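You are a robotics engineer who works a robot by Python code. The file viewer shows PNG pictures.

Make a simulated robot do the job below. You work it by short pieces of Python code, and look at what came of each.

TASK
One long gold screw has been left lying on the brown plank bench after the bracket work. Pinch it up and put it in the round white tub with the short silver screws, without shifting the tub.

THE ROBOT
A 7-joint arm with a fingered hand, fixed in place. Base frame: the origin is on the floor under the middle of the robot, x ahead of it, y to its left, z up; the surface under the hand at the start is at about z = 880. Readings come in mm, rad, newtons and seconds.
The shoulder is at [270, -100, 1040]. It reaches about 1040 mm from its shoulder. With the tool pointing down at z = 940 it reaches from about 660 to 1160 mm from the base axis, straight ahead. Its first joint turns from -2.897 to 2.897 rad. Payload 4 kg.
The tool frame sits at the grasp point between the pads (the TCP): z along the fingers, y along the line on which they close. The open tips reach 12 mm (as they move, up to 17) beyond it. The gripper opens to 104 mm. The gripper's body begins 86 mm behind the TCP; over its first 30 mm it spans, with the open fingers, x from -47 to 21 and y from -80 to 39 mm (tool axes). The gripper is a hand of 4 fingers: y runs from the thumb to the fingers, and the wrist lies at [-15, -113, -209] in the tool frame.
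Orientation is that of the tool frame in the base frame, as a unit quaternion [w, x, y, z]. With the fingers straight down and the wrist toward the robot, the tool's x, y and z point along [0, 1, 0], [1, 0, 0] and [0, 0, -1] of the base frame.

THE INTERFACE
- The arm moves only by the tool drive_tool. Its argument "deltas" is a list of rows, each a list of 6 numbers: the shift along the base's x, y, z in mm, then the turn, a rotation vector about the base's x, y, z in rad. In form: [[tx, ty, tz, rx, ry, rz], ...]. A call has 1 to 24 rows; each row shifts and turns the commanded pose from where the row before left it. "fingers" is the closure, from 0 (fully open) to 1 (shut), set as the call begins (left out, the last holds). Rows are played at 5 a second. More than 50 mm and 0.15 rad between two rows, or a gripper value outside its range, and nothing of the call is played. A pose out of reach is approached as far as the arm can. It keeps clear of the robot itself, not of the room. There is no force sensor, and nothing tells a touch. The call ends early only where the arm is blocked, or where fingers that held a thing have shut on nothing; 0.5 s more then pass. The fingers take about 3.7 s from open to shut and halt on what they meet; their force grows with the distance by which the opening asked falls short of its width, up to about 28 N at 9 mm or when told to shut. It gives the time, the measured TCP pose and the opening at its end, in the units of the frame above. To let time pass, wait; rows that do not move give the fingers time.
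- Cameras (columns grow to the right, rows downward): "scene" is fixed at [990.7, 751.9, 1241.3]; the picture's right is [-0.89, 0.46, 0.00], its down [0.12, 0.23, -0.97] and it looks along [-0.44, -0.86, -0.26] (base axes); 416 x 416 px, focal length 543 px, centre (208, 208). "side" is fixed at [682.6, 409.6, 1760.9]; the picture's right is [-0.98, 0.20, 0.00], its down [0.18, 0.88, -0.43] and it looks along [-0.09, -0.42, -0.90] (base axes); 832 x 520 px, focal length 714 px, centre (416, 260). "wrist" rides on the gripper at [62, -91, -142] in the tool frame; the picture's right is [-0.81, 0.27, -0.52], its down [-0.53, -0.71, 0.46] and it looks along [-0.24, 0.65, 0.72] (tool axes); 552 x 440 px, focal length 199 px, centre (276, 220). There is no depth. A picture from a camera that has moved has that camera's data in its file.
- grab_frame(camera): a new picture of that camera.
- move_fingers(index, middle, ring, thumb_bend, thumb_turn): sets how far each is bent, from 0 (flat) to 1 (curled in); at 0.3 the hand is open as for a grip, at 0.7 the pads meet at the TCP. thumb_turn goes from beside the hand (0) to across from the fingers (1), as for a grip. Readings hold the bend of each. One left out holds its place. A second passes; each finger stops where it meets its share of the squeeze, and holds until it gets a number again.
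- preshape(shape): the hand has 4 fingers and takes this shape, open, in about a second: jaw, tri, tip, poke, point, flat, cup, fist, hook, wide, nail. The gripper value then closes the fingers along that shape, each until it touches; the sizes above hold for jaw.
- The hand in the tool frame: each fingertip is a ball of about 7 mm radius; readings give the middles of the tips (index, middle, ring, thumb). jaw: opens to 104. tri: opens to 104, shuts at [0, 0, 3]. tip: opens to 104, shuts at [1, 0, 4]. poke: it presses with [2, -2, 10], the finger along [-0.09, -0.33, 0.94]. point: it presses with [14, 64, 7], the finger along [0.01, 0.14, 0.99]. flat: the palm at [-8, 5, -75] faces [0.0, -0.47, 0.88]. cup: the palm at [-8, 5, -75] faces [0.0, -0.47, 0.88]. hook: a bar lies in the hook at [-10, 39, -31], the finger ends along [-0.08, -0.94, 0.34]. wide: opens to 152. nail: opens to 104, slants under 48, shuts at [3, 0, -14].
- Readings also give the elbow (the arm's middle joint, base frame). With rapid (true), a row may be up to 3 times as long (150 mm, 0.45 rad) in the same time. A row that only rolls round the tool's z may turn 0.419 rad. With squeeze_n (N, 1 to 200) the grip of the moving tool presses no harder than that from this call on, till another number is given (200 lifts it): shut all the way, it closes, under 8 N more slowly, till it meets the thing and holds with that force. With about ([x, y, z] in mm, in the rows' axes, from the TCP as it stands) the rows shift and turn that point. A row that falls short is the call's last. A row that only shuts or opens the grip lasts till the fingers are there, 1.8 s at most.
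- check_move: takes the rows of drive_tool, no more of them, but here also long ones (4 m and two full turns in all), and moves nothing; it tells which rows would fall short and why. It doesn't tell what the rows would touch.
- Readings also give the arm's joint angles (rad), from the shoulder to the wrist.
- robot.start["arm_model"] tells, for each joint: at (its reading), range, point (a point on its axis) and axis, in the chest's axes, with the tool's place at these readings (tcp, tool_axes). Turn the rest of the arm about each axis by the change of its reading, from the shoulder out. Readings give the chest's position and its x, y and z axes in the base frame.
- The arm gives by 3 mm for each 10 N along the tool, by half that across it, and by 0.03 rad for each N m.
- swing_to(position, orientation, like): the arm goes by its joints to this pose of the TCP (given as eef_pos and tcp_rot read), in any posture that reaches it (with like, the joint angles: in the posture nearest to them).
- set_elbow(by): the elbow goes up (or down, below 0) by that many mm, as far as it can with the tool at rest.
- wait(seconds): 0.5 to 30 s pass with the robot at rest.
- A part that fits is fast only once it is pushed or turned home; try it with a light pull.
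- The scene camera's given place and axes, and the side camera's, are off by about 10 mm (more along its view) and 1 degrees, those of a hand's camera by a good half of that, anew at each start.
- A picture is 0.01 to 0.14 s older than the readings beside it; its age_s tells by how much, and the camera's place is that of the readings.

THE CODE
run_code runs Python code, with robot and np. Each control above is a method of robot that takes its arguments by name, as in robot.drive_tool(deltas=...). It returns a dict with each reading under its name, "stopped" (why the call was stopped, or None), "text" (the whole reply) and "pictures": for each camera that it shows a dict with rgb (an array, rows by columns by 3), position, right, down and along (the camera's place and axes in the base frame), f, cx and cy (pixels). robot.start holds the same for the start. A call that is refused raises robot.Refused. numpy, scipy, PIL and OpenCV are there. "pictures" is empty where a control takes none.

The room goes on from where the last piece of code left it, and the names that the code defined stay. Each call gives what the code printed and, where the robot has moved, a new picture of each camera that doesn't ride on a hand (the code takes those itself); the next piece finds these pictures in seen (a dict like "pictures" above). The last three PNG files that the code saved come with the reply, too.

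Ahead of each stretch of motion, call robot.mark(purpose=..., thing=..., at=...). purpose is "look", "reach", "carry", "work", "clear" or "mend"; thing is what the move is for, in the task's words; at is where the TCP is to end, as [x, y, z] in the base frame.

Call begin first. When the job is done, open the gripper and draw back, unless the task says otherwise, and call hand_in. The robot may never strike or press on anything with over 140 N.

Request:
begin()

```text
The code runs in /workdir/runs/start0.
t: 0.0
eef_pos: [545.1, 114.6, 1147.3]
tcp_rot: [0.0, 0.707, 0.707, -0.001]
finger_gap: 103.7
shape: jaw
bend: [0.3, 0.3, 0.3, 0.3, 0.97]
fingertips: [[6.1, 58.0, 3.0], [-10.9, 58.9, 3.7], [-27.8, 59.7, -0.5], [-0.6, -58.8, 2.0]]
joint angles: [0.047, -0.492, 0.634, 2.279, -0.103, 0.724, 0.668]
elbow: [98.9, -69.7, 1429.9]
chest position: [272.1, 0.4, 1039.1]
chest axes: [[1.0, -0.0002, -0.0012], [0.0002, 1.0, 0.0004], [0.0012, -0.0004, 1.0]]
at 0 s; pictures: scene, side
```

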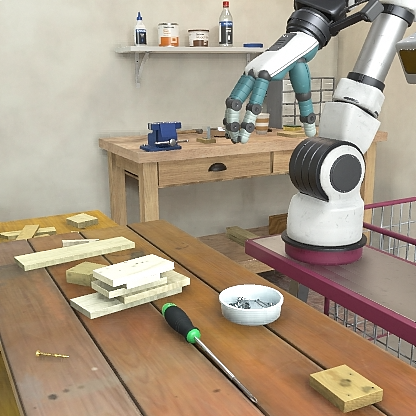

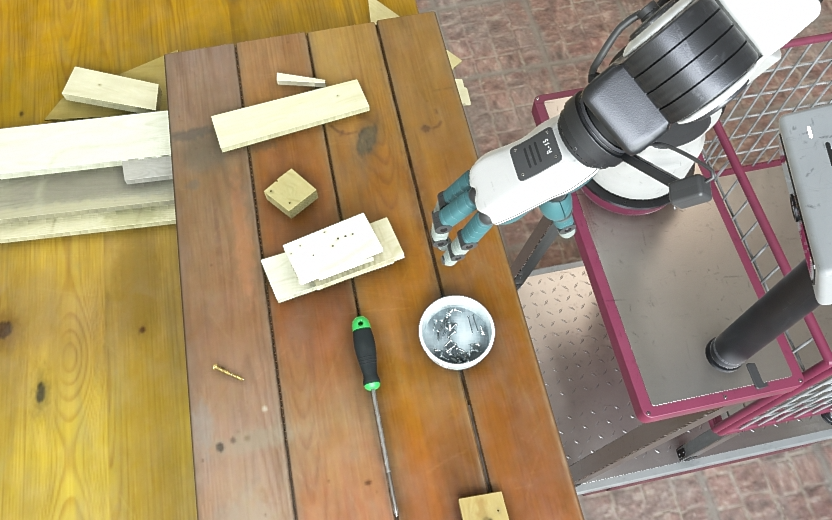

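```python
from PIL import Image
S=robot.start
print(S.keys())
P=S['pictures']
for k,v in P.items():
    print(k,{a:(b if a!='rgb' else b.shape) for a,b in v.items()})
print(S['arm_model'])
def crop(p,box,s,name):
    im=Image.fromarray(p['rgb']).crop(box); im=im.resize((im.width*s,im.height*s),Image.BICUBIC); im.save(name)
crop(P['side'],(198,342,258,402),14,'a.png')
crop(P['scene'],(22,324,82,384),14,'b.png')
w=robot.grab_frame(camera='wrist')
print(w.keys())
Image.fromarray(w['pictures']['wrist']['rgb']).resize((1104,880),Image.BICUBIC).save('c.png')
```

```text
dict_keys(['stopped', 'text', 't', 'eef_pos', 'tcp_rot', 'finger_gap', 'shape', 'bend', 'fingertips', 'joint angles', 'elbow', 'chest position', 'chest axes', 'pictures', 'arm_model'])
scene {'position': array([ 990.7,  751.9, 1241.3]), 'right': array([-0.8901,  0.4558,  0.    ]), 'down': array([ 0.1167,  0.2278, -0.9667]), 'along': array([-0.4406, -0.8605, -0.256 ]), 'f': 543.3, 'cx': 208.0, 'cy': 208.0, 'age_s': 0.1, 'rgb': (416, 416, 3)}
wrist {'position': array([ 455.5,  179.2, 1290.9]), 'right': array([ 0.2751, -0.8101,  0.5177]), 'down': array([-0.714 , -0.5328, -0.4542]), 'along': array([ 0.6437, -0.2447, -0.7251]), 'f': 198.8, 'cx': 276.0, 'cy': 220.0, 'age_s': 0.075, 'rgb': (440, 552, 3)}
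side {'position': array([ 682.6,  409.6, 1760.9]), 'right': array([-0.9795,  0.2016,  0.    ]), 'down': array([ 0.182 ,  0.8845, -0.4297]), 'along': array([-0.0866, -0.4208, -0.903 ]), 'f': 714.3, 'cx': 416.0, 'cy': 260.0, 'age_s': 0.083, 'rgb': (520, 832, 3)}
{'at': [0.04625, -0.49148, 0.63408, 2.27905, -0.1035, 0.72449, 0.66811], 'range': [[-2.86234, 2.86234], [-1.46608, 2.05949], [-2.56563, 2.56563], [0.03491, 2.56563], [-2.86234, 2.86234], [-2.00713, 2.00713], [-3.00197, 3.00197]], 'point': [[-1.1, -99.6, -142.9], [-1.3, -99.6, 1.1], [-61.4, -96.8, 113.1], [-172.1, -67.8, 389.9], [-63.0, -3.2, 392.4], [158.6, 101.7, 319.8], [200.8, 101.7, 264.0]], 'axis': [[0.0012, -0.0004, -1.0], [0.0462, 0.9989, -0.0003], [-0.4725, 0.0222, 0.8811], [-0.4842, 0.8288, -0.2805], [0.8667, 0.4102, -0.2839], [-0.494, 0.785, -0.3738], [0.603, -0.0004, -0.7978]], 'slides': [False, False, False, False, False, False, False], 'tcp': [272.4, 116.6, 110.8], 'tool_axes': [[0.0002, 1.0, -0.0004], [1.0, -0.0002, 0.0014], [0.0014, -0.0004, -1.0]]}
dict_keys(['stopped', 'text', 'taken', 'pictures'])
at 0 s; pictures: a.png, b.png, c.png
```

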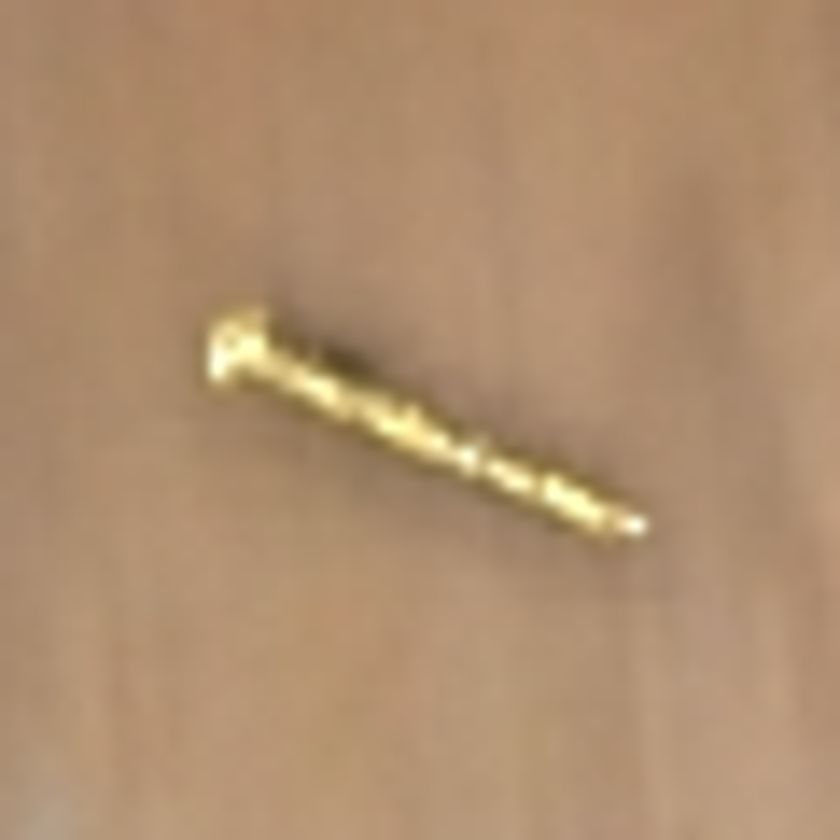

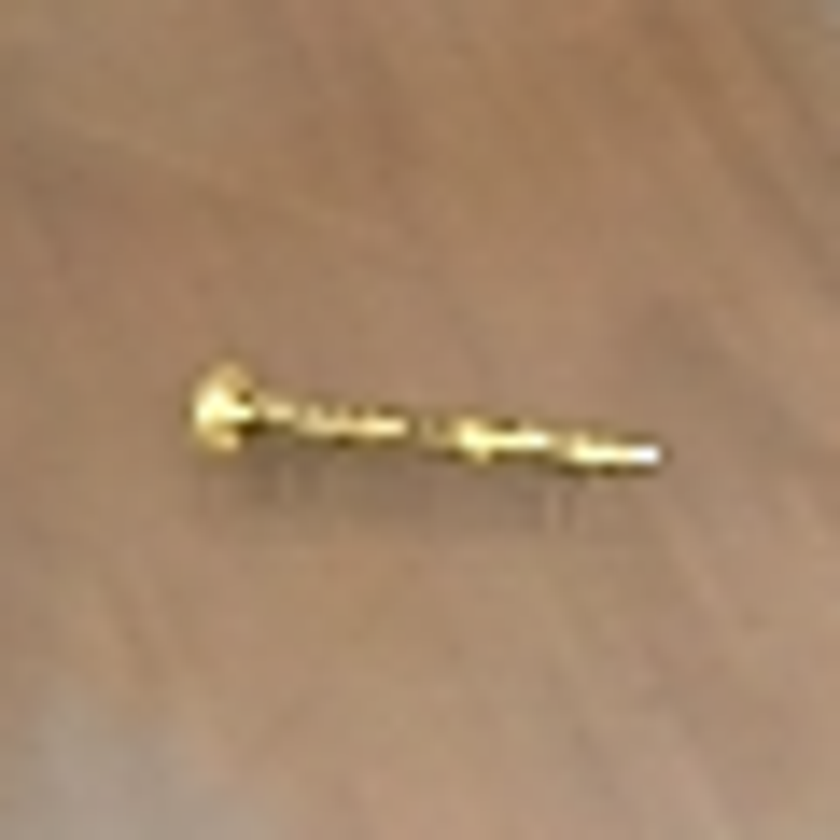

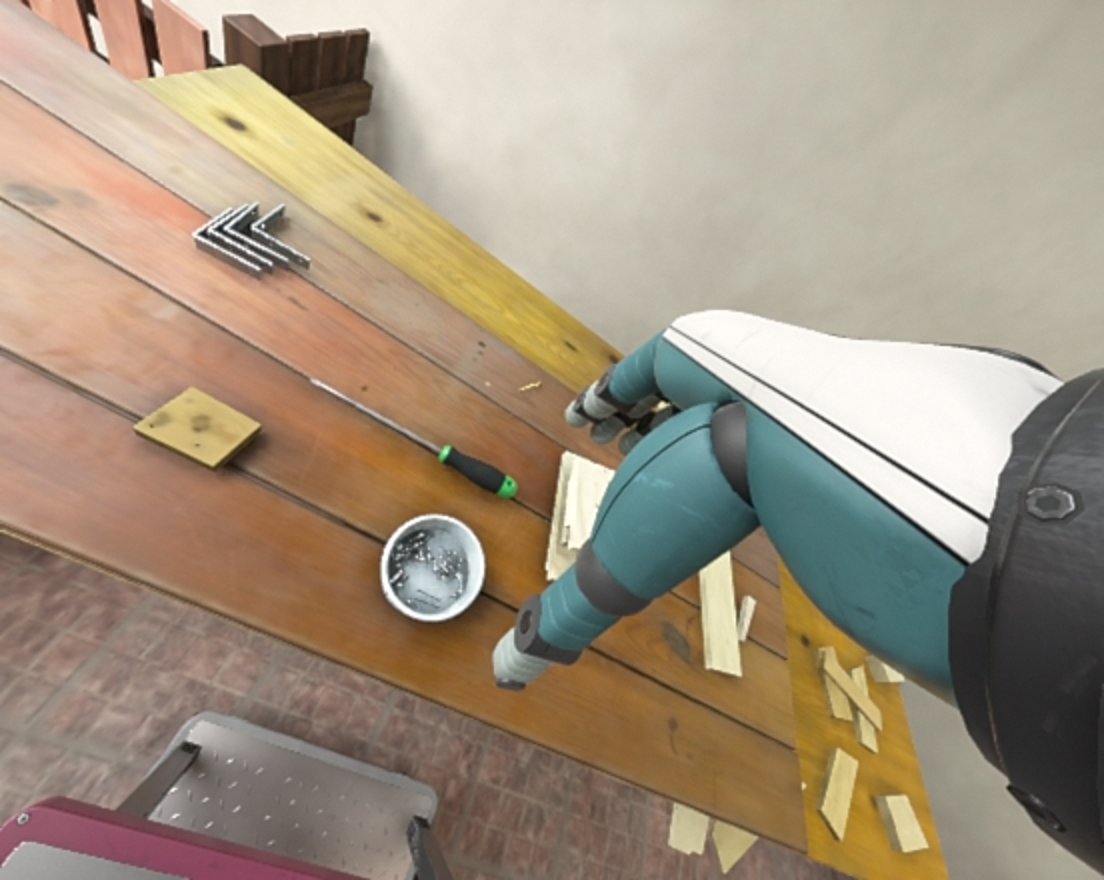

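```python
W0=w['pictures']['wrist']
def ray(p,u,v):
    d=np.array(p['along'])+np.array(p['right'])*(u-p['cx'])/p['f']+np.array(p['down'])*(v-p['cy'])/p['f']
    return np.array(p['position'],float),d/np.linalg.norm(d)
def onz(p,u,v,z):
    o,d=ray(p,u,v); return o+d*(z-o[2])/d[2]
def proj(p,X):
    d=np.array(X,float)-p['position']; z=d@p['along']
    return np.array([p['cx']+p['f']*(d@p['right'])/z,p['cy']+p['f']*(d@p['down'])/z])
def tri(obs):
    A=np.zeros((3,3));b=np.zeros(3)
    for p,u,v in obs:
        o,d=ray(p,u,v);M=np.eye(3)-np.outer(d,d);A+=M;b+=M@o
    X=np.linalg.solve(A,b)
    return X,[np.round(proj(p,X)-[u,v],1) for p,u,v in obs]
np.set_printoptions(precision=2,suppress=True)
hs=(198+228/14,342+345/14);ts=(198+648/14,342+528/14)
hc=(22+212/14,324+408/14);tc=(22+662/14,324+456/14)
print(tri([(P['side'],*hs),(P['scene'],*hc)]),tri([(P['side'],*ts),(P['scene'],*tc)]))
for z in (882,):
    print(onz(P['side'],*hs,z),onz(P['side'],*ts,z),onz(P['scene'],*hc,z),onz(P['scene'],*tc,z),onz(W0,270,192,z),onz(W0,260,194.5,z))
crop(P['side'],(330,280,530,520),5,'a.png')
crop(P['scene'],(150,260,400,416),5,'b.png')
crop(W0,(50,160,300,330),5,'c.png')
```

```text
(array([890.7 ,  89.32, 875.51]), [array([-7.5, -1.4]), array([7.4, 1.5])]) (array([854.86, 113.4 , 873.59]), [array([-7.4, -1.6]), array([7.3, 1.4])])
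[879.96  95.47 882.  ] [844.29 120.22 882.  ] [900.22  93.06 882.  ] [865.43 120.39 882.  ] [900.17  91.46 882.  ] [867.08 115.05 882.  ]
at 0 s; pictures: a.png, b.png, c.png
```

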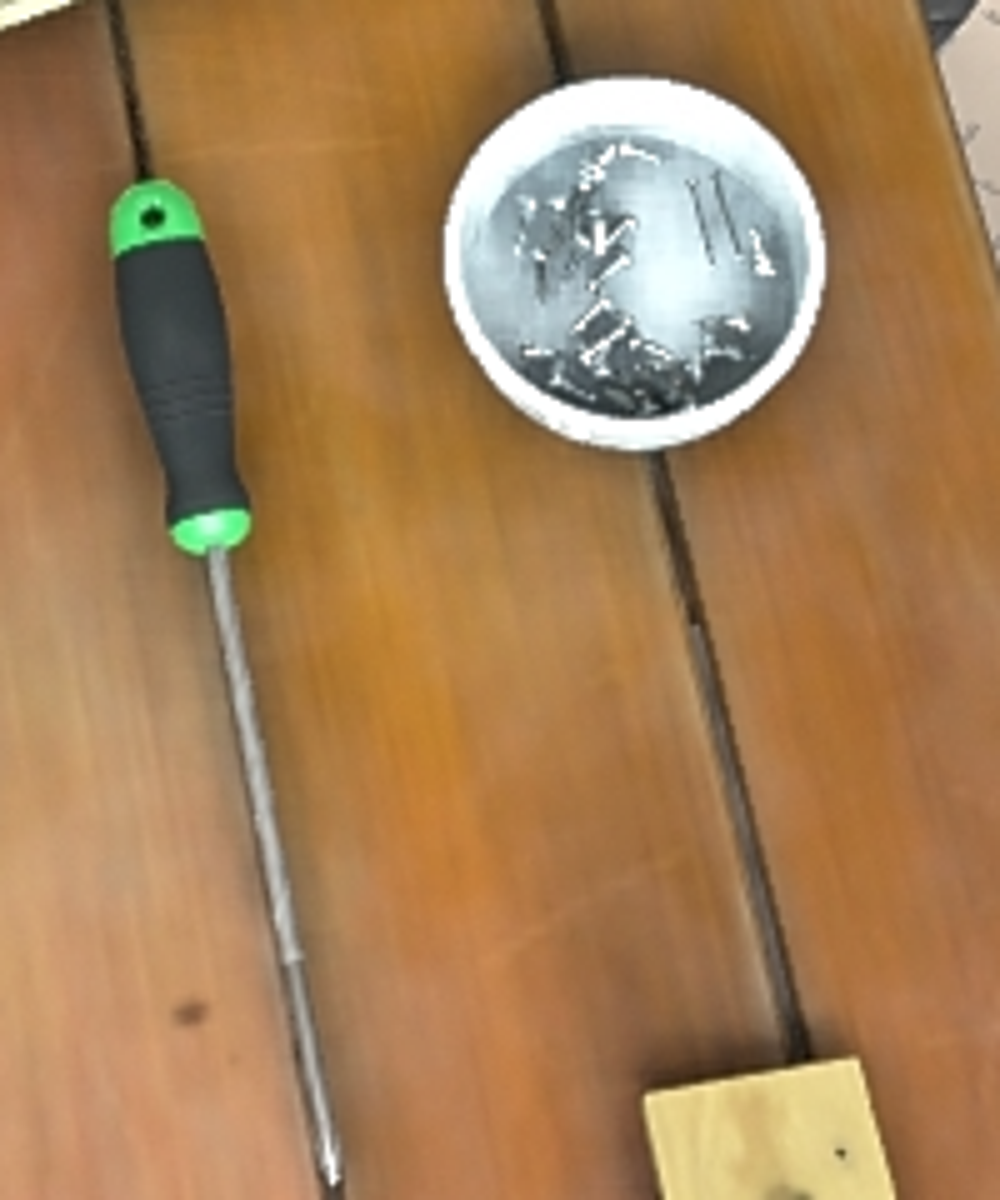

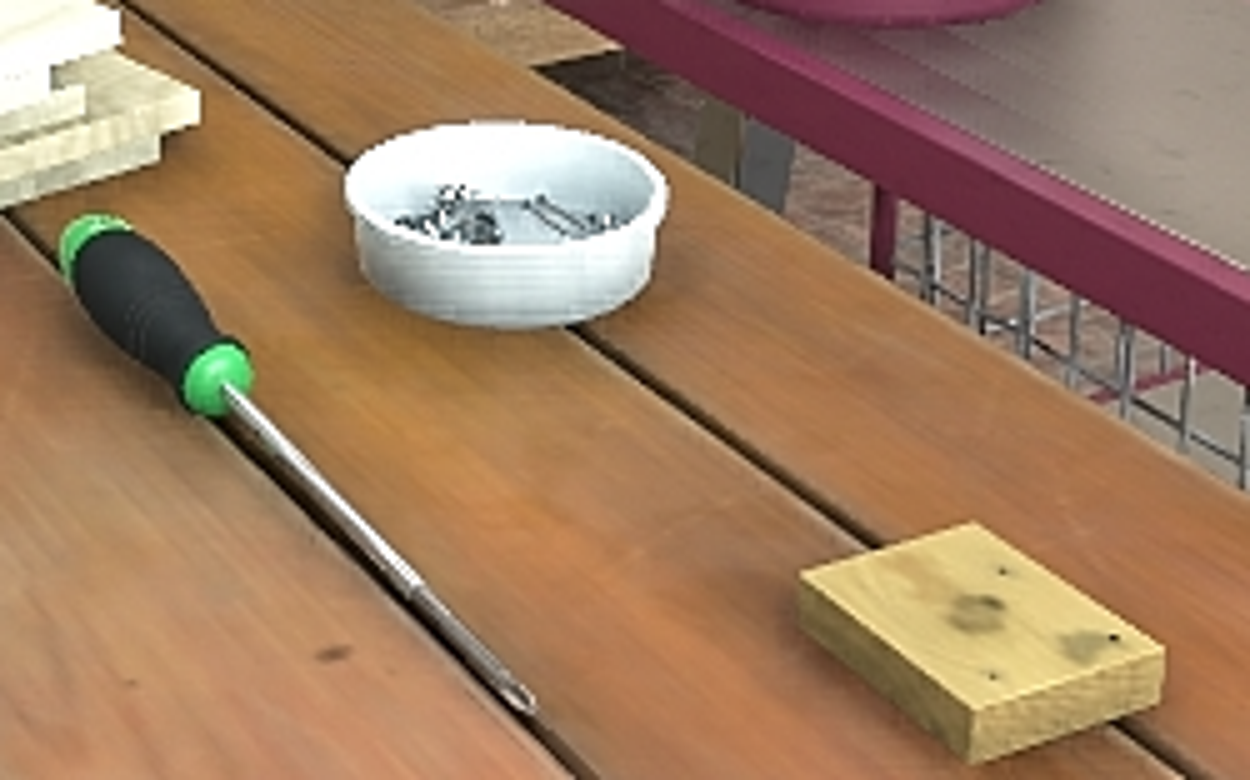

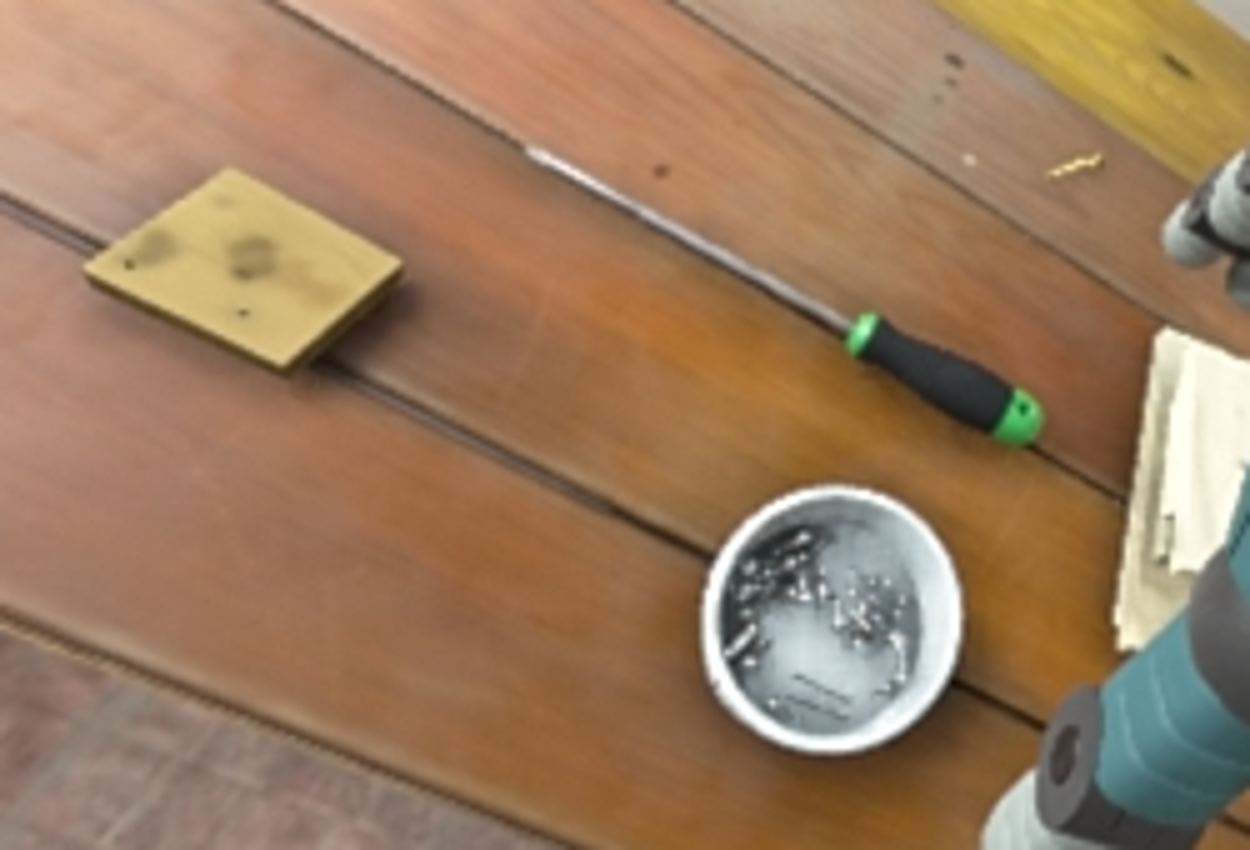

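```python
from scipy.spatial.transform import Rotation as Rot
from PIL import ImageDraw
def Rof(r):
    q=r['tcp_rot']; return Rot.from_quat([q[1],q[2],q[3],q[0]]).as_matrix()
def tips(r):
    return np.array(r['eef_pos'])+np.array(r['fingertips'])@Rof(r).T
def cropm(p,box,s,name,pts=(),rad=7):
    im=Image.fromarray(p['rgb']).crop(box); im=im.resize((im.width*s,im.height*s),Image.BICUBIC)
    d=ImageDraw.Draw(im)
    for X in pts:
        u=(proj(p,X)-box[:2])*s; r=rad*p['f']/((np.array(X)-p['position'])@p['along'])*s
        d.ellipse([u[0]-r,u[1]-r,u[0]+r,u[1]+r],outline=(255,0,0))
    im.save(name)
T=tips(S);print(T)
cropm(P['side'],(410,170,600,290),6,'a.png',T)
cropm(P['scene'],(205,80,335,160),8,'b.png',T)
cropm(W0,(230,170,350,360),6,'c.png',T)
```

```text
[[ 603.1   120.7  1144.21]
 [ 603.99  103.69 1143.53]
 [ 604.8    86.8  1147.75]
 [ 486.3   114.   1145.38]]
at 0 s; pictures: a.png, b.png, c.png
```

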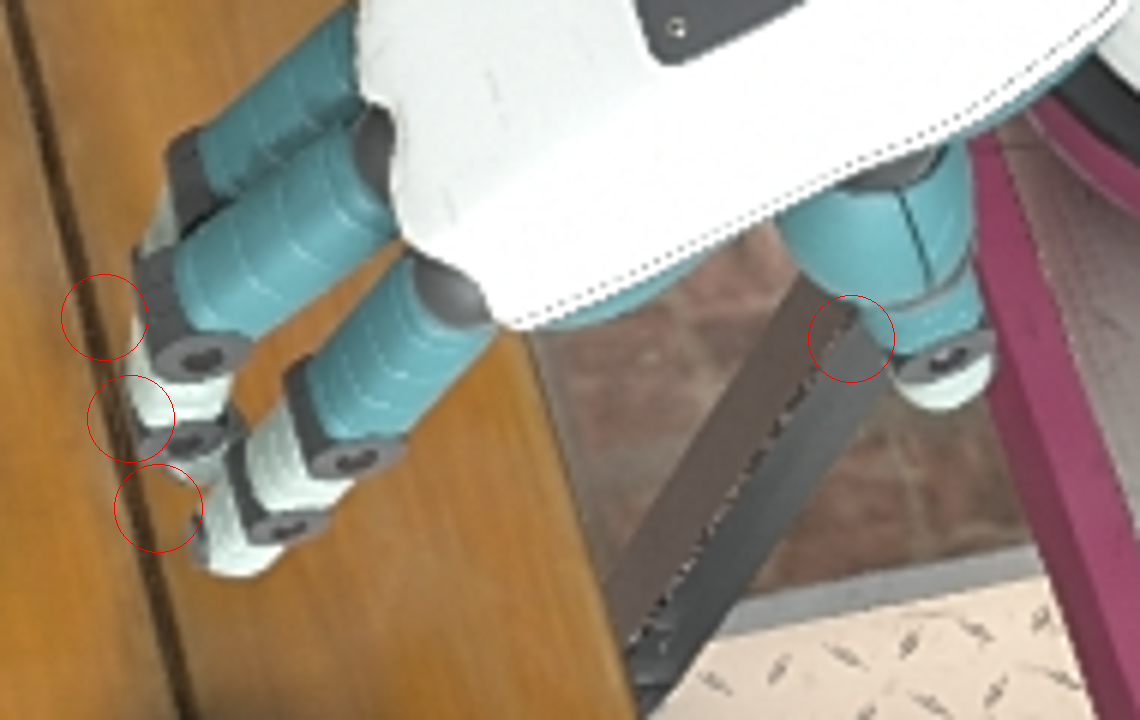

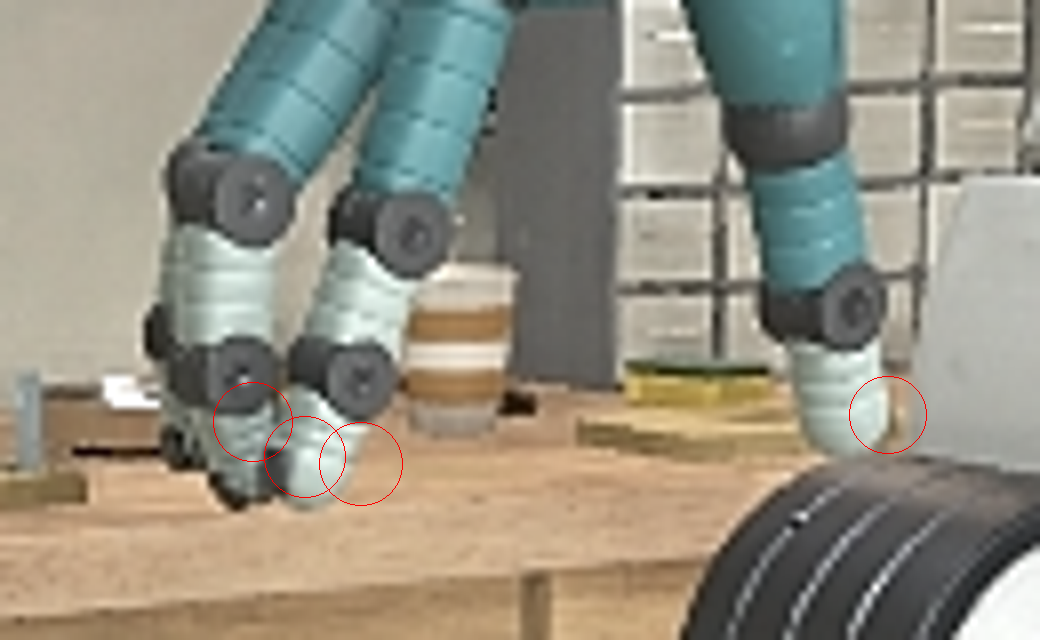

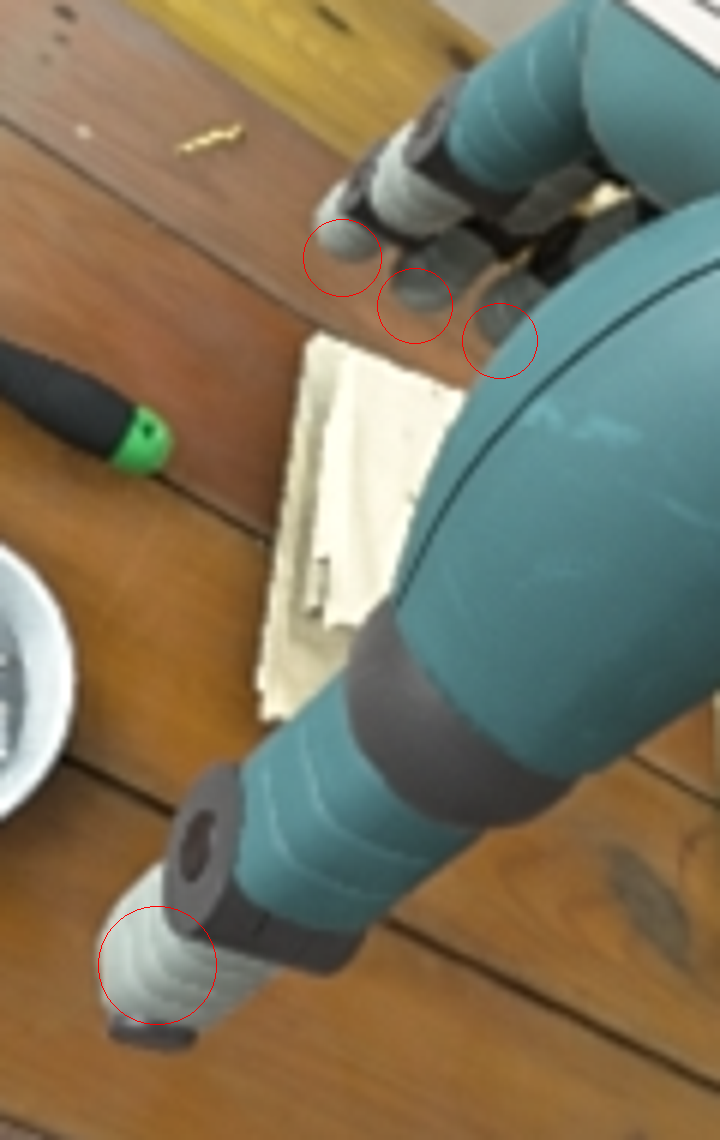

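```python
crop(P['side'],(180,190,420,480),4,'a.png')
crop(P['scene'],(0,210,210,416),5,'b.png')
crop(P['side'],(150,0,480,230),4,'c.png')
```

```text
at 0 s; pictures: a.png, b.png, c.png
```

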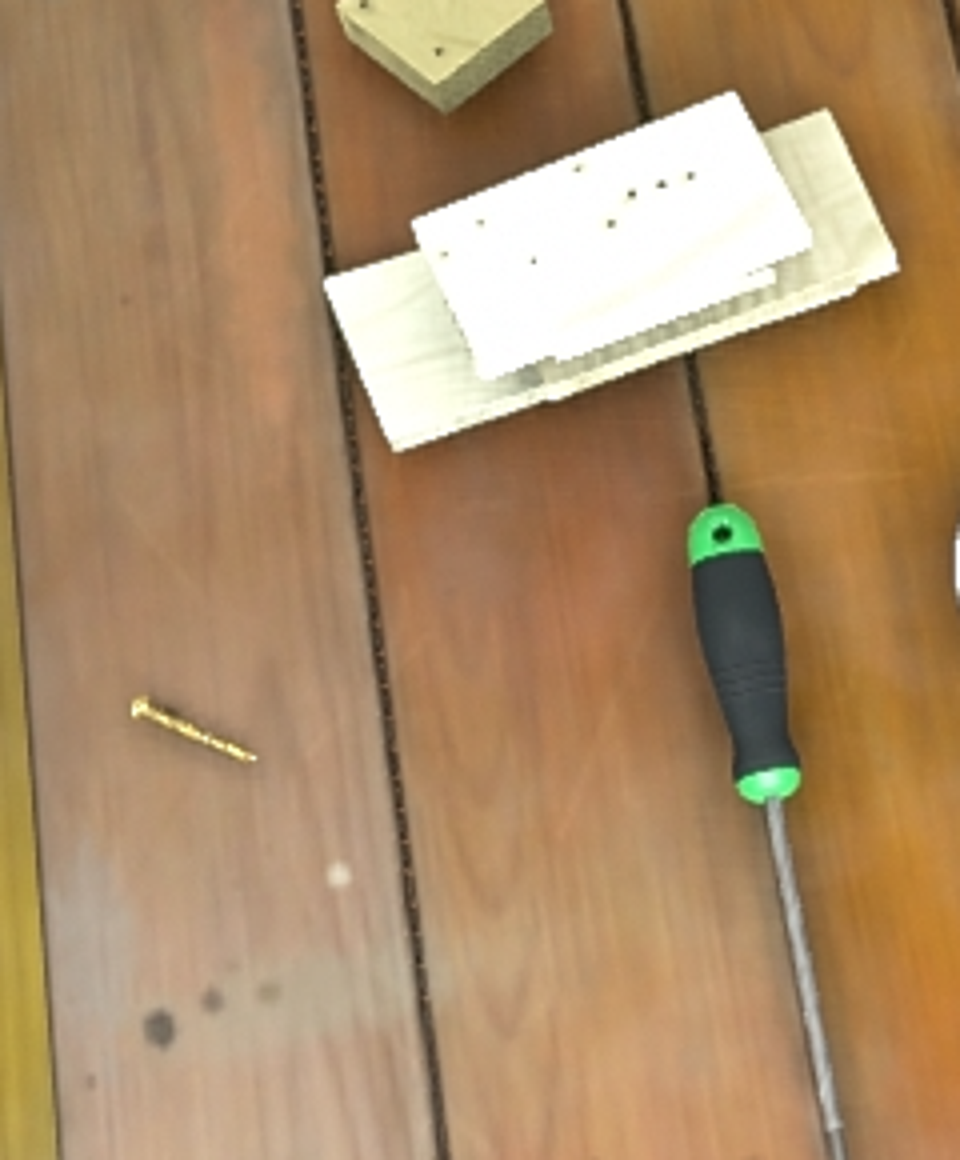

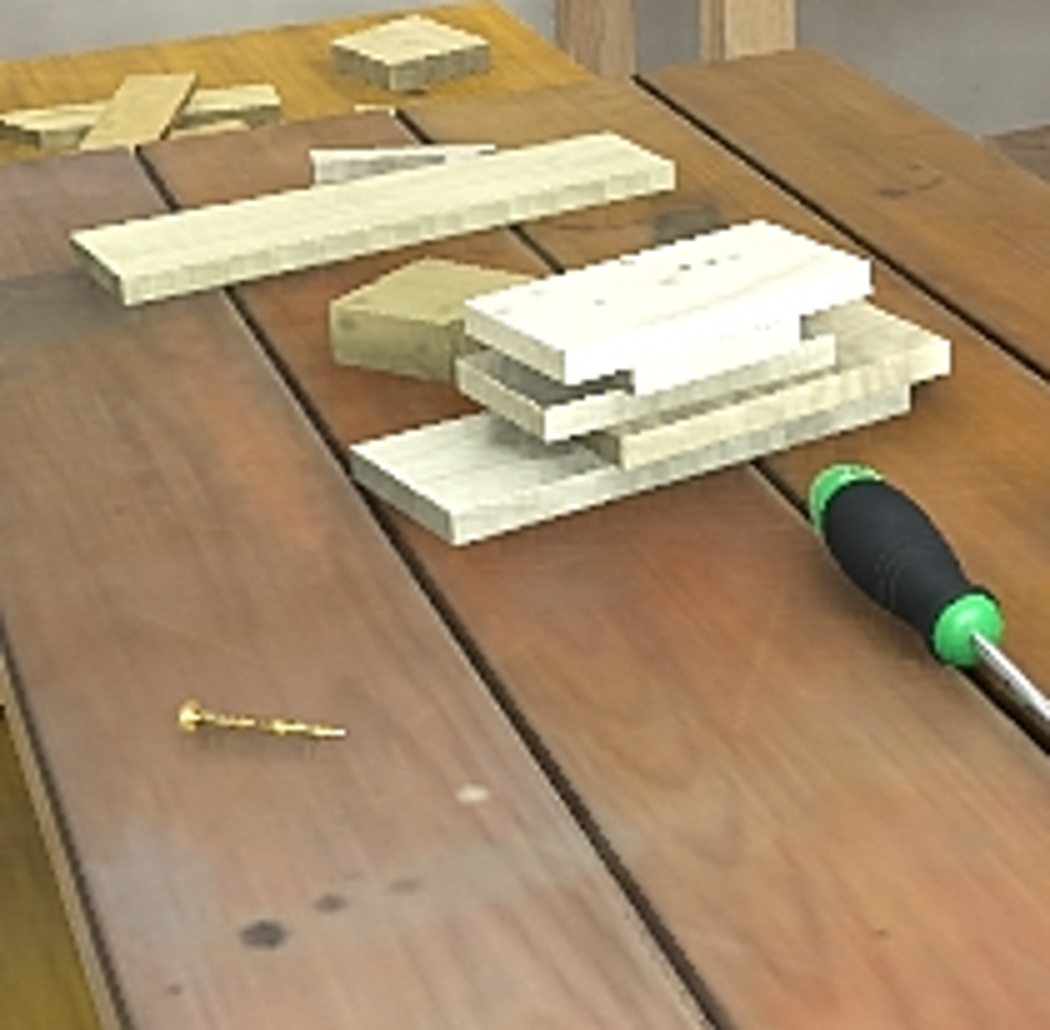

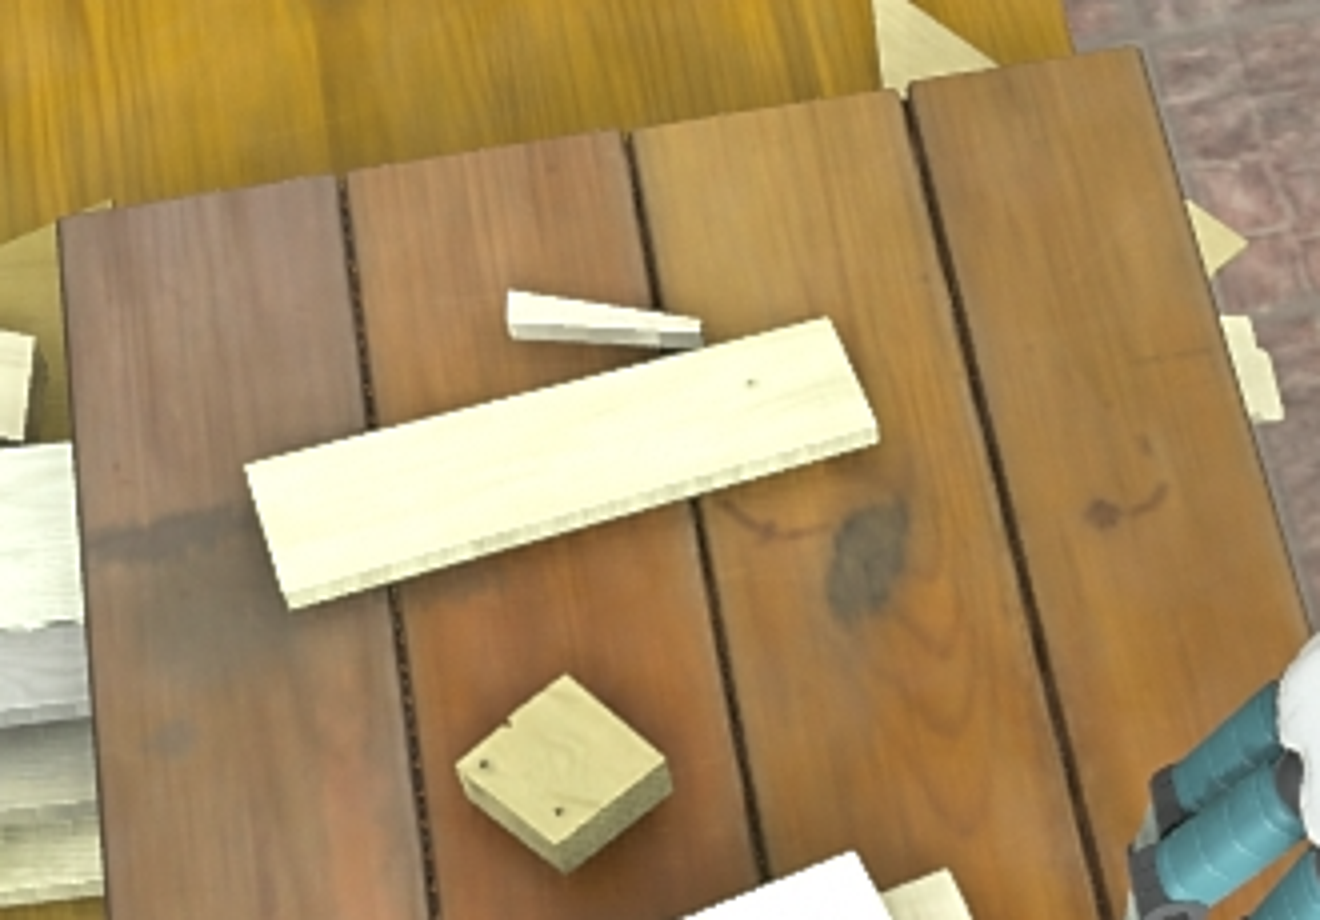

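```python
crop(W0,(260,210,440,440),5,'d.png')
```

```text
at 0 s; pictures: d.png
```

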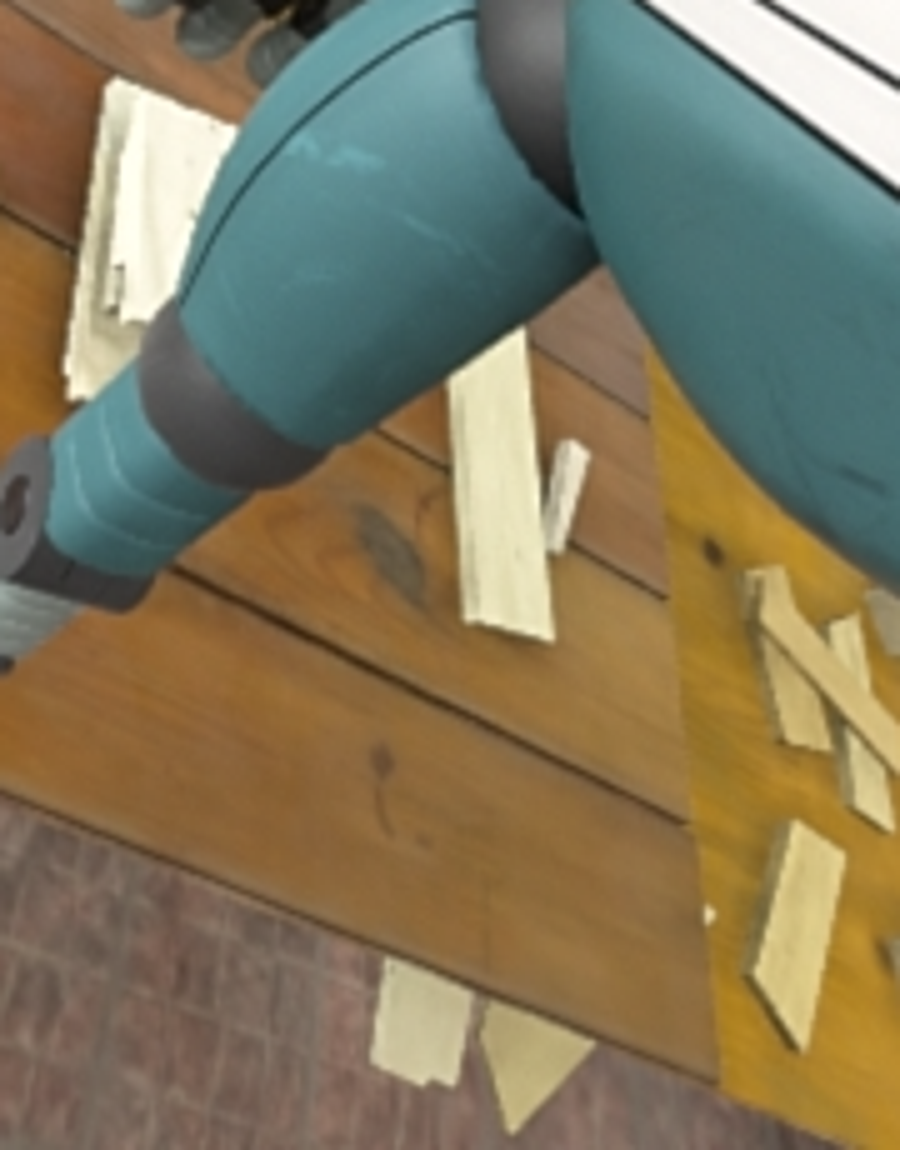

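```python
from scipy.optimize import least_squares
views={'side':('side',P['side']),'scene':('scene',P['scene']),'w0':('wrist',W0)}
def c(x0,y0,s): return lambda u,v:(x0+u/s,y0+v/s)
s1=c(330,280,5);c1=c(150,260,5);w1=c(50,160,5);s2=c(180,190,4);c2=c(0,210,5);s3=c(150,0,4);w2=c(260,210,5)
OBS={
'head':{'side':hs,'scene':hc,'w0':w1(1098,158)},
'tip':{'side':ts,'scene':tc,'w0':w1(1047,177)},
'T_knot':{'side':s1(190,1013),'scene':c1(333,654),'w0':w1(660,171)},
'bA':{'side':s1(645,1097),'scene':c1(800,573),'w0':w1(403,263)},
'bB':{'side':s1(858,1058),'scene':c1(975,522),'w0':w1(285,368)},
'bC':{'scene':c1(1165,648),'w0':w1(84,268)},
'bD':{'scene':c1(975,712),'w0':w1(230,167)},
'bh':{'side':s1(841,1153),'scene':c1(1003,571),'w0':w1(243,313)},
'tub':{'side':s1(635,262),'scene':c1(507,187),'w0':w1(832,620)},
'hh':{'side':s1(152,216),'w0':w1(1023,408)},
'T_white':{'side':s2(338,875),'scene':c2(472,794),'w0':w1(969,159)},
'T_dark':{'side':s2(160,1028),'scene':c2(264,934),'w0':w1(954,61)},
'T_dark2':{'side':s2(212,999),'scene':c2(330,903),'w0':w1(949,82)},
'T_g1':{'side':s3(904,92),'scene':c2(633,76),'w0':w2(690,826)},
'T_g2':{'side':s3(626,133),'scene':c2(396,112),'w0':w2(668,598)},
'T_g3':{'side':s3(341,176),'scene':c2(136,148),'w0':w2(651,417)},
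'T_k2':{'side':s3(1102,514),'scene':c2(893,191),'w0':w2(382,762)},
'pl':{'side':s3(828,316),'scene':c2(612,131),'w0':w2(555,641)},
}
sa=c(410,170,6);ca=c(205,80,8);wa=c(230,170,6)
KN=[('side',T[0],sa(238,533),1.5),('side',T[3],sa(940,362),2),('scene',T[0],ca(308,467),1),('scene',T[3],ca(843,415),1),('scene',T[1],ca(248,462),1.5),
('w0',T[0],wa(350,226),1),('w0',T[1],wa(428,274),1),('w0',T[3],wa(157,975),1.5)]
def corr(p,d):
    B=np.array([p['right'],p['down'],p['along']]).T
    B2=B@Rot.from_rotvec(d[3:]).as_matrix()
    q=dict(p);q['position']=np.array(p['position'])+B@d[:3];q['right'],q['down'],q['along']=B2.T
    return q
cams=['side','scene','wrist']
def fit(zs=5,verbose=True):
    names=list(OBS)
    X0=[tri([(views[k][1],*uv[:2]) for k,uv in OBS[n].items()])[0] for n in names]
    x0=np.r_[np.zeros(18),880,np.ravel(X0)]
    def res(x,rep=False):
        D={k:x[6*i:6*i+6] for i,k in enumerate(cams)};z=x[18];X=x[19:].reshape(-1,3)
        V={k:corr(p,D[cn]) for k,(cn,p) in views.items()}
        r=[]
        for k in cams:
            m=.55 if k=='wrist' else 1
            r+=list(D[k]/(m*np.array([7,7,12,.012,.012,.012])))
        r.append((z-880)/zs)
        for n,Xi in zip(names,X):
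            e=[]
            for k,uv in OBS[n].items():
                ee=proj(V[k],Xi)-uv[:2];e.append((k,ee));r+=list(ee/(uv[2] if len(uv)>2 else .5))
            if n.startswith('T_'): r.append((Xi[2]-z)/.5)
            if rep and verbose: print(n,Xi,*e)
        for k,Xk,uv,s in KN:
            ee=proj(V[k],Xk)-uv;r+=list(ee/s)
            if rep and verbose: print(k,ee)
        if rep: return D,V,dict(zip(names,X)),z
        return np.array(r)
    o=least_squares(res,x0,x_scale='jac')
    C=np.linalg.inv(o.jac.T@o.jac);sd=np.sqrt(np.diag(C))
    out=res(o.x,True);print('z',out[3],sd[18],'head sd',sd[19:22],'cost',o.cost)
    for k in cams: print(k,out[0][k][:3],np.degrees(out[0][k][3:]))
    return out
D,V,X,zt=fit()
```

```text
head [889.29  89.29 885.3 ] ('side', array([-0.14,  0.17])) ('scene', array([0.23, 0.07])) ('w0', array([0.56, 0.1 ]))
tip [854.28 112.58 882.61] ('side', array([-0.02, -0.07])) ('scene', array([0.01, 0.02])) ('w0', array([-0.1 , -0.07]))
T_knot [724.02 266.01 880.95] ('side', array([-0.08,  0.17])) ('scene', array([ 0.04, -0.16])) ('w0', array([0.08, 0.18]))
bA [624.43 306.93 894.34] ('side', array([-0.32, -0.16])) ('scene', array([ 0.08, -0.02])) ('w0', array([-0.36,  0.09]))
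bB [574.24 308.32 893.97] ('side', array([-0.3, -0.2])) ('scene', array([-0.07,  0.01])) ('w0', array([-0.47,  0.06]))
bC [574.   368.86 894.56] ('scene', array([-0.22,  0.01])) ('w0', array([-0.23,  0.04]))
bD [625.5  367.23 894.31] ('scene', array([-0.02, -0.  ])) ('w0', array([-0.02,  0.  ]))
bh [583.35 328.3  894.58] ('side', array([-0.2 ,  0.27])) ('scene', array([-0.02, -0.19])) ('w0', array([-0.03,  0.4 ]))
tub [581.34 111.67 904.3 ] ('side', array([ 0.55, -0.69])) ('scene', array([0.6 , 0.74])) ('w0', array([ 0.61, -1.27]))
hh [699.03  77.31 907.43] ('side', array([0.04, 0.12])) ('w0', array([0.22, 0.05]))
T_white [833.69 153.94 881.07] ('side', array([0.07, 0.05])) ('scene', array([-0.08,  0.03])) ('w0', array([0.04, 0.12]))
T_dark [891.31 189.47 881.06] ('side', array([0.1 , 0.01])) ('scene', array([-0.07,  0.04])) ('w0', array([0.05, 0.02]))
T_dark2 [875.25 184.18 881.02] ('side', array([0.06, 0.21])) ('scene', array([ 0.01, -0.02])) ('w0', array([0.44, 0.16]))
T_g1 [ 589.05 -433.76  881.02] ('side', array([-0.01, -0.04])) ('scene', array([ 0.01, -0.  ])) ('w0', array([-0.07, -0.  ]))
T_g2 [ 701.54 -434.61  880.93] ('side', array([-0.05,  0.2 ])) ('scene', array([-0.12, -0.4 ])) ('w0', array([0.01, 0.21]))
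T_g3 [ 815.1  -435.24  881.02] ('side', array([-0.14,  0.22])) ('scene', array([-0.08, -0.21])) ('w0', array([0.01, 0.49]))
T_k2 [ 553.06 -216.48  881.07] ('side', array([ 0.2 , -0.18])) ('scene', array([0.01, 0.28])) ('w0', array([ 0.04, -0.26]))
pl [ 638.08 -318.35  892.72] ('side', array([ 0.19, -0.09])) ('scene', array([-0.15,  0.01])) ('w0', array([-0.1 , -0.15]))
side [0.34 0.1 ]
side [ 0.34 -0.09]
scene [-0.32 -0.23]
scene [-0.3  -0.43]
scene [ 0.23 -0.35]
w0 [-0.09  0.58]
w0 [-0.6   0.98]
w0 [ 0.25 -1.41]
z 881.0129908507145 2.1622988764353743 head sd [2.62 1.92 2.34] cost 20.086072565218522
side [-10.63  -4.03   9.63] [-0.   -0.16 -0.03]
scene [8.21 4.63 9.37] [0.51 0.04 0.73]
wrist [-0.73  3.92  8.25] [-0.2  -0.    0.13]
at 0 s; pictures: none, as the robot has not moved
```

```python
ax=X['head']-X['tip'];ax[2]=0;ax/=np.linalg.norm(ax)
yaw=np.arctan2(ax[1],ax[0])+np.pi/2;print(np.degrees(yaw))
R0=np.array([[0,1,0],[1,0,0],[0,0,-1.]]).T
Rg=Rot.from_rotvec([0,0,yaw]).as_matrix()@R0
mid=(X['head']+X['tip'])/2+ax*2
hover=np.r_[mid[:2]-(Rg@[3,0,0])[:2],925]
def path(p0,p1,rv,n,ctrl=None):
    t=np.linspace(0,1,n+1);s=t*t*(3-2*t)
    p0=np.array(p0,float);p1=np.array(p1,float)
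    if ctrl is None: pts=p0+s[:,None]*(p1-p0)
    else:
        from math import comb
        cp=[p0]+[np.array(k,float) for k in ctrl]+[p1];m=len(cp)-1
        pts=sum((comb(m,i)*s**i*(1-s)**(m-i))[:,None]*cp[i] for i in range(m+1))
    return np.c_[np.diff(pts,axis=0),np.diff(s)[:,None]*np.array(rv)].tolist()
rv=Rot.from_matrix(Rg@Rof(S).T).as_rotvec()
rows=path(S['eef_pos'],hover,rv,16,[hover+[0,0,120]])
print(hover,np.linalg.norm(np.array(rows)[:,:3],axis=1).max(),np.abs(np.array(rows)[:,5]).max())
ck=robot.check_move(deltas=rows+[[0,0,-52,0,0,0],[0,0,80,0,0,0],[-290,10,0,0,0,0],[0,0,-60,0,0,0]]);print(ck['text'])
```

```text
56.37093132917929
[875.95  98.17 925.  ] 44.471883962092726 0.09175628949373768
would fall short: row 20 (row 20: joint 4 at its end (1 is at the shoulder); short by 49.0 mm and 0.0 rad; no clear posture reaches the last pose from here; it does with the tool turned by [-0.209, 0.14, 0.0] rad about the base axes)
fingertips at the last pose, as now bent (base frame): [[612.0, 161.0, 892.0], [627.0, 153.0, 891.0], [641.0, 143.0, 895.0], [552.0, 61.0, 893.0]]
at 0 s; pictures: scene, side
```

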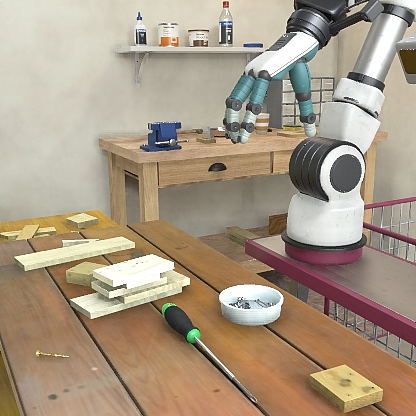

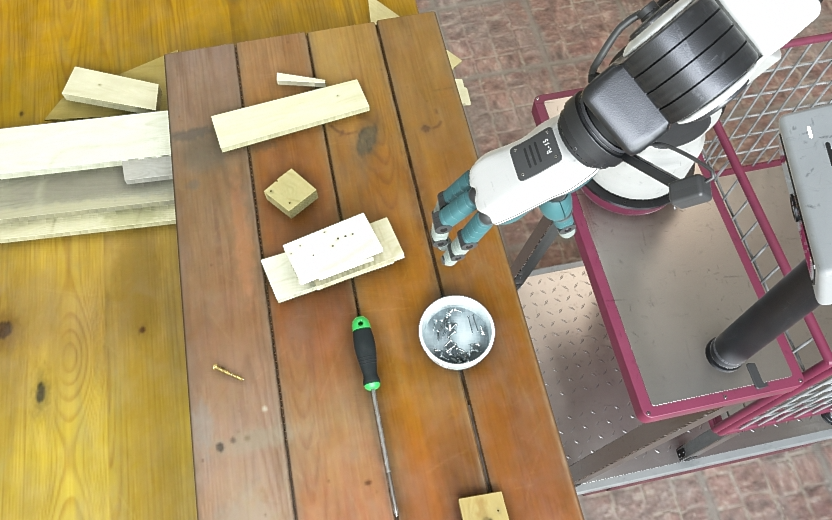

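```python
for dy in (0.5,0.7,0.9):
    print(dy,robot.check_move(deltas=rows+[[0,0,-52,0,0,0],[0,0,80,0,0,0],[-295,12,0,0,0,dy],[0,0,-65,0,0,0]])['text'])
robot.mark(purpose='reach',thing='long gold screw',at=[float(hover[0]),float(hover[1]),875.])
r=robot.preshape(shape='nail');print(r['text'])
r=robot.drive_tool(deltas=rows,fingers=0.84);print(r['text'])
cmd=hover.copy()
r1=r
print(r['pictures'].keys())
def shots():
    return {k:robot.grab_frame(camera=k)['pictures'][k] for k in cams}
def around(p,Xc,hw,s,name,pts=(),rad=7):
    u=np.round(proj(p,Xc)).astype(int);box=(int(u[0]-hw),int(u[1]-hw),int(u[0]+hw),int(u[1]+hw));cropm(p,box,s,name,pts,rad);print(name,box,s);return box
P1=shots();T1=tips(r1);print(T1)
for k,n in zip(cams,'abc'): around(corr(P1[k],D[k]),mid+[0,0,25],60,8,n+'.png',T1[[0,3]])
```

```text
0.5 every row is in reach
fingertips at the last pose, as now bent (base frame): [[579.0, 170.0, 887.0], [596.0, 169.0, 886.0], [613.0, 168.0, 890.0], [575.0, 53.0, 888.0]]
0.7 every row is in reach
fingertips at the last pose, as now bent (base frame): [[567.0, 169.0, 887.0], [584.0, 172.0, 886.0], [601.0, 173.0, 890.0], [587.0, 53.0, 888.0]]
0.9 every row is in reach
fingertips at the last pose, as now bent (base frame): [[556.0, 165.0, 887.0], [572.0, 171.0, 886.0], [588.0, 176.0, 890.0], [598.0, 56.0, 888.0]]
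t: 0.9
eef_pos: [545.3, 114.7, 1147.2]
tcp_rot: [0.0, 0.707, 0.707, -0.001]
finger_gap: 103.2
shape: nail
bend: [0.31, 0.9, 0.92, 0.3, 0.97]
fingertips: [[0.8, 57.0, 2.6], [-8.7, -4.6, -42.6], [-25.0, -7.4, -49.8], [-0.6, -58.8, 2.0]]
joint angles: [0.047, -0.49, 0.634, 2.279, -0.103, 0.724, 0.668]
elbow: [98.9, -69.7, 1429.9]
chest position: [272.1, 0.5, 1039.1]
chest axes: [[1.0, 0.0, -0.0012], [0.0, 1.0, 0.0004], [0.0012, -0.0004, 1.0]]
t: 5.2
eef_pos: [874.4, 99.5, 928.2]
tcp_rot: [-0.002, 0.291, 0.957, 0.001]
finger_gap: 16.7
shape: nail
bend: [0.73, 0.93, 0.95, 0.5, 1.0]
fingertips: [[3.1, 14.3, -14.6], [-9.6, -3.8, -46.7], [-25.8, -7.4, -54.5], [2.3, -16.0, -15.5]]
joint angles: [0.426, 0.752, 0.862, 1.773, -0.23, 0.351, -0.635]
elbow: [564.2, -197.7, 1332.4]
joints allow a turn about the tool's z of: [4.014, -2.793]
chest position: [271.7, 0.1, 1039.1]
chest axes: [[1.0, 0.0, -0.0019], [0.0, 1.0, 0.0008], [0.0019, -0.0008, 1.0]]
dict_keys([])
[[879.83 113.06 942.82]
 [880.41  90.86 974.85]
 [891.89  78.82 982.58]
 [863.63  87.44 943.7 ]]
a.png (163, 307, 283, 427) 8
b.png (-10, 277, 110, 397) 8
c.png (207, 202, 327, 322) 8
at 5 s; pictures: scene, side, a.png, b.png, c.png
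```

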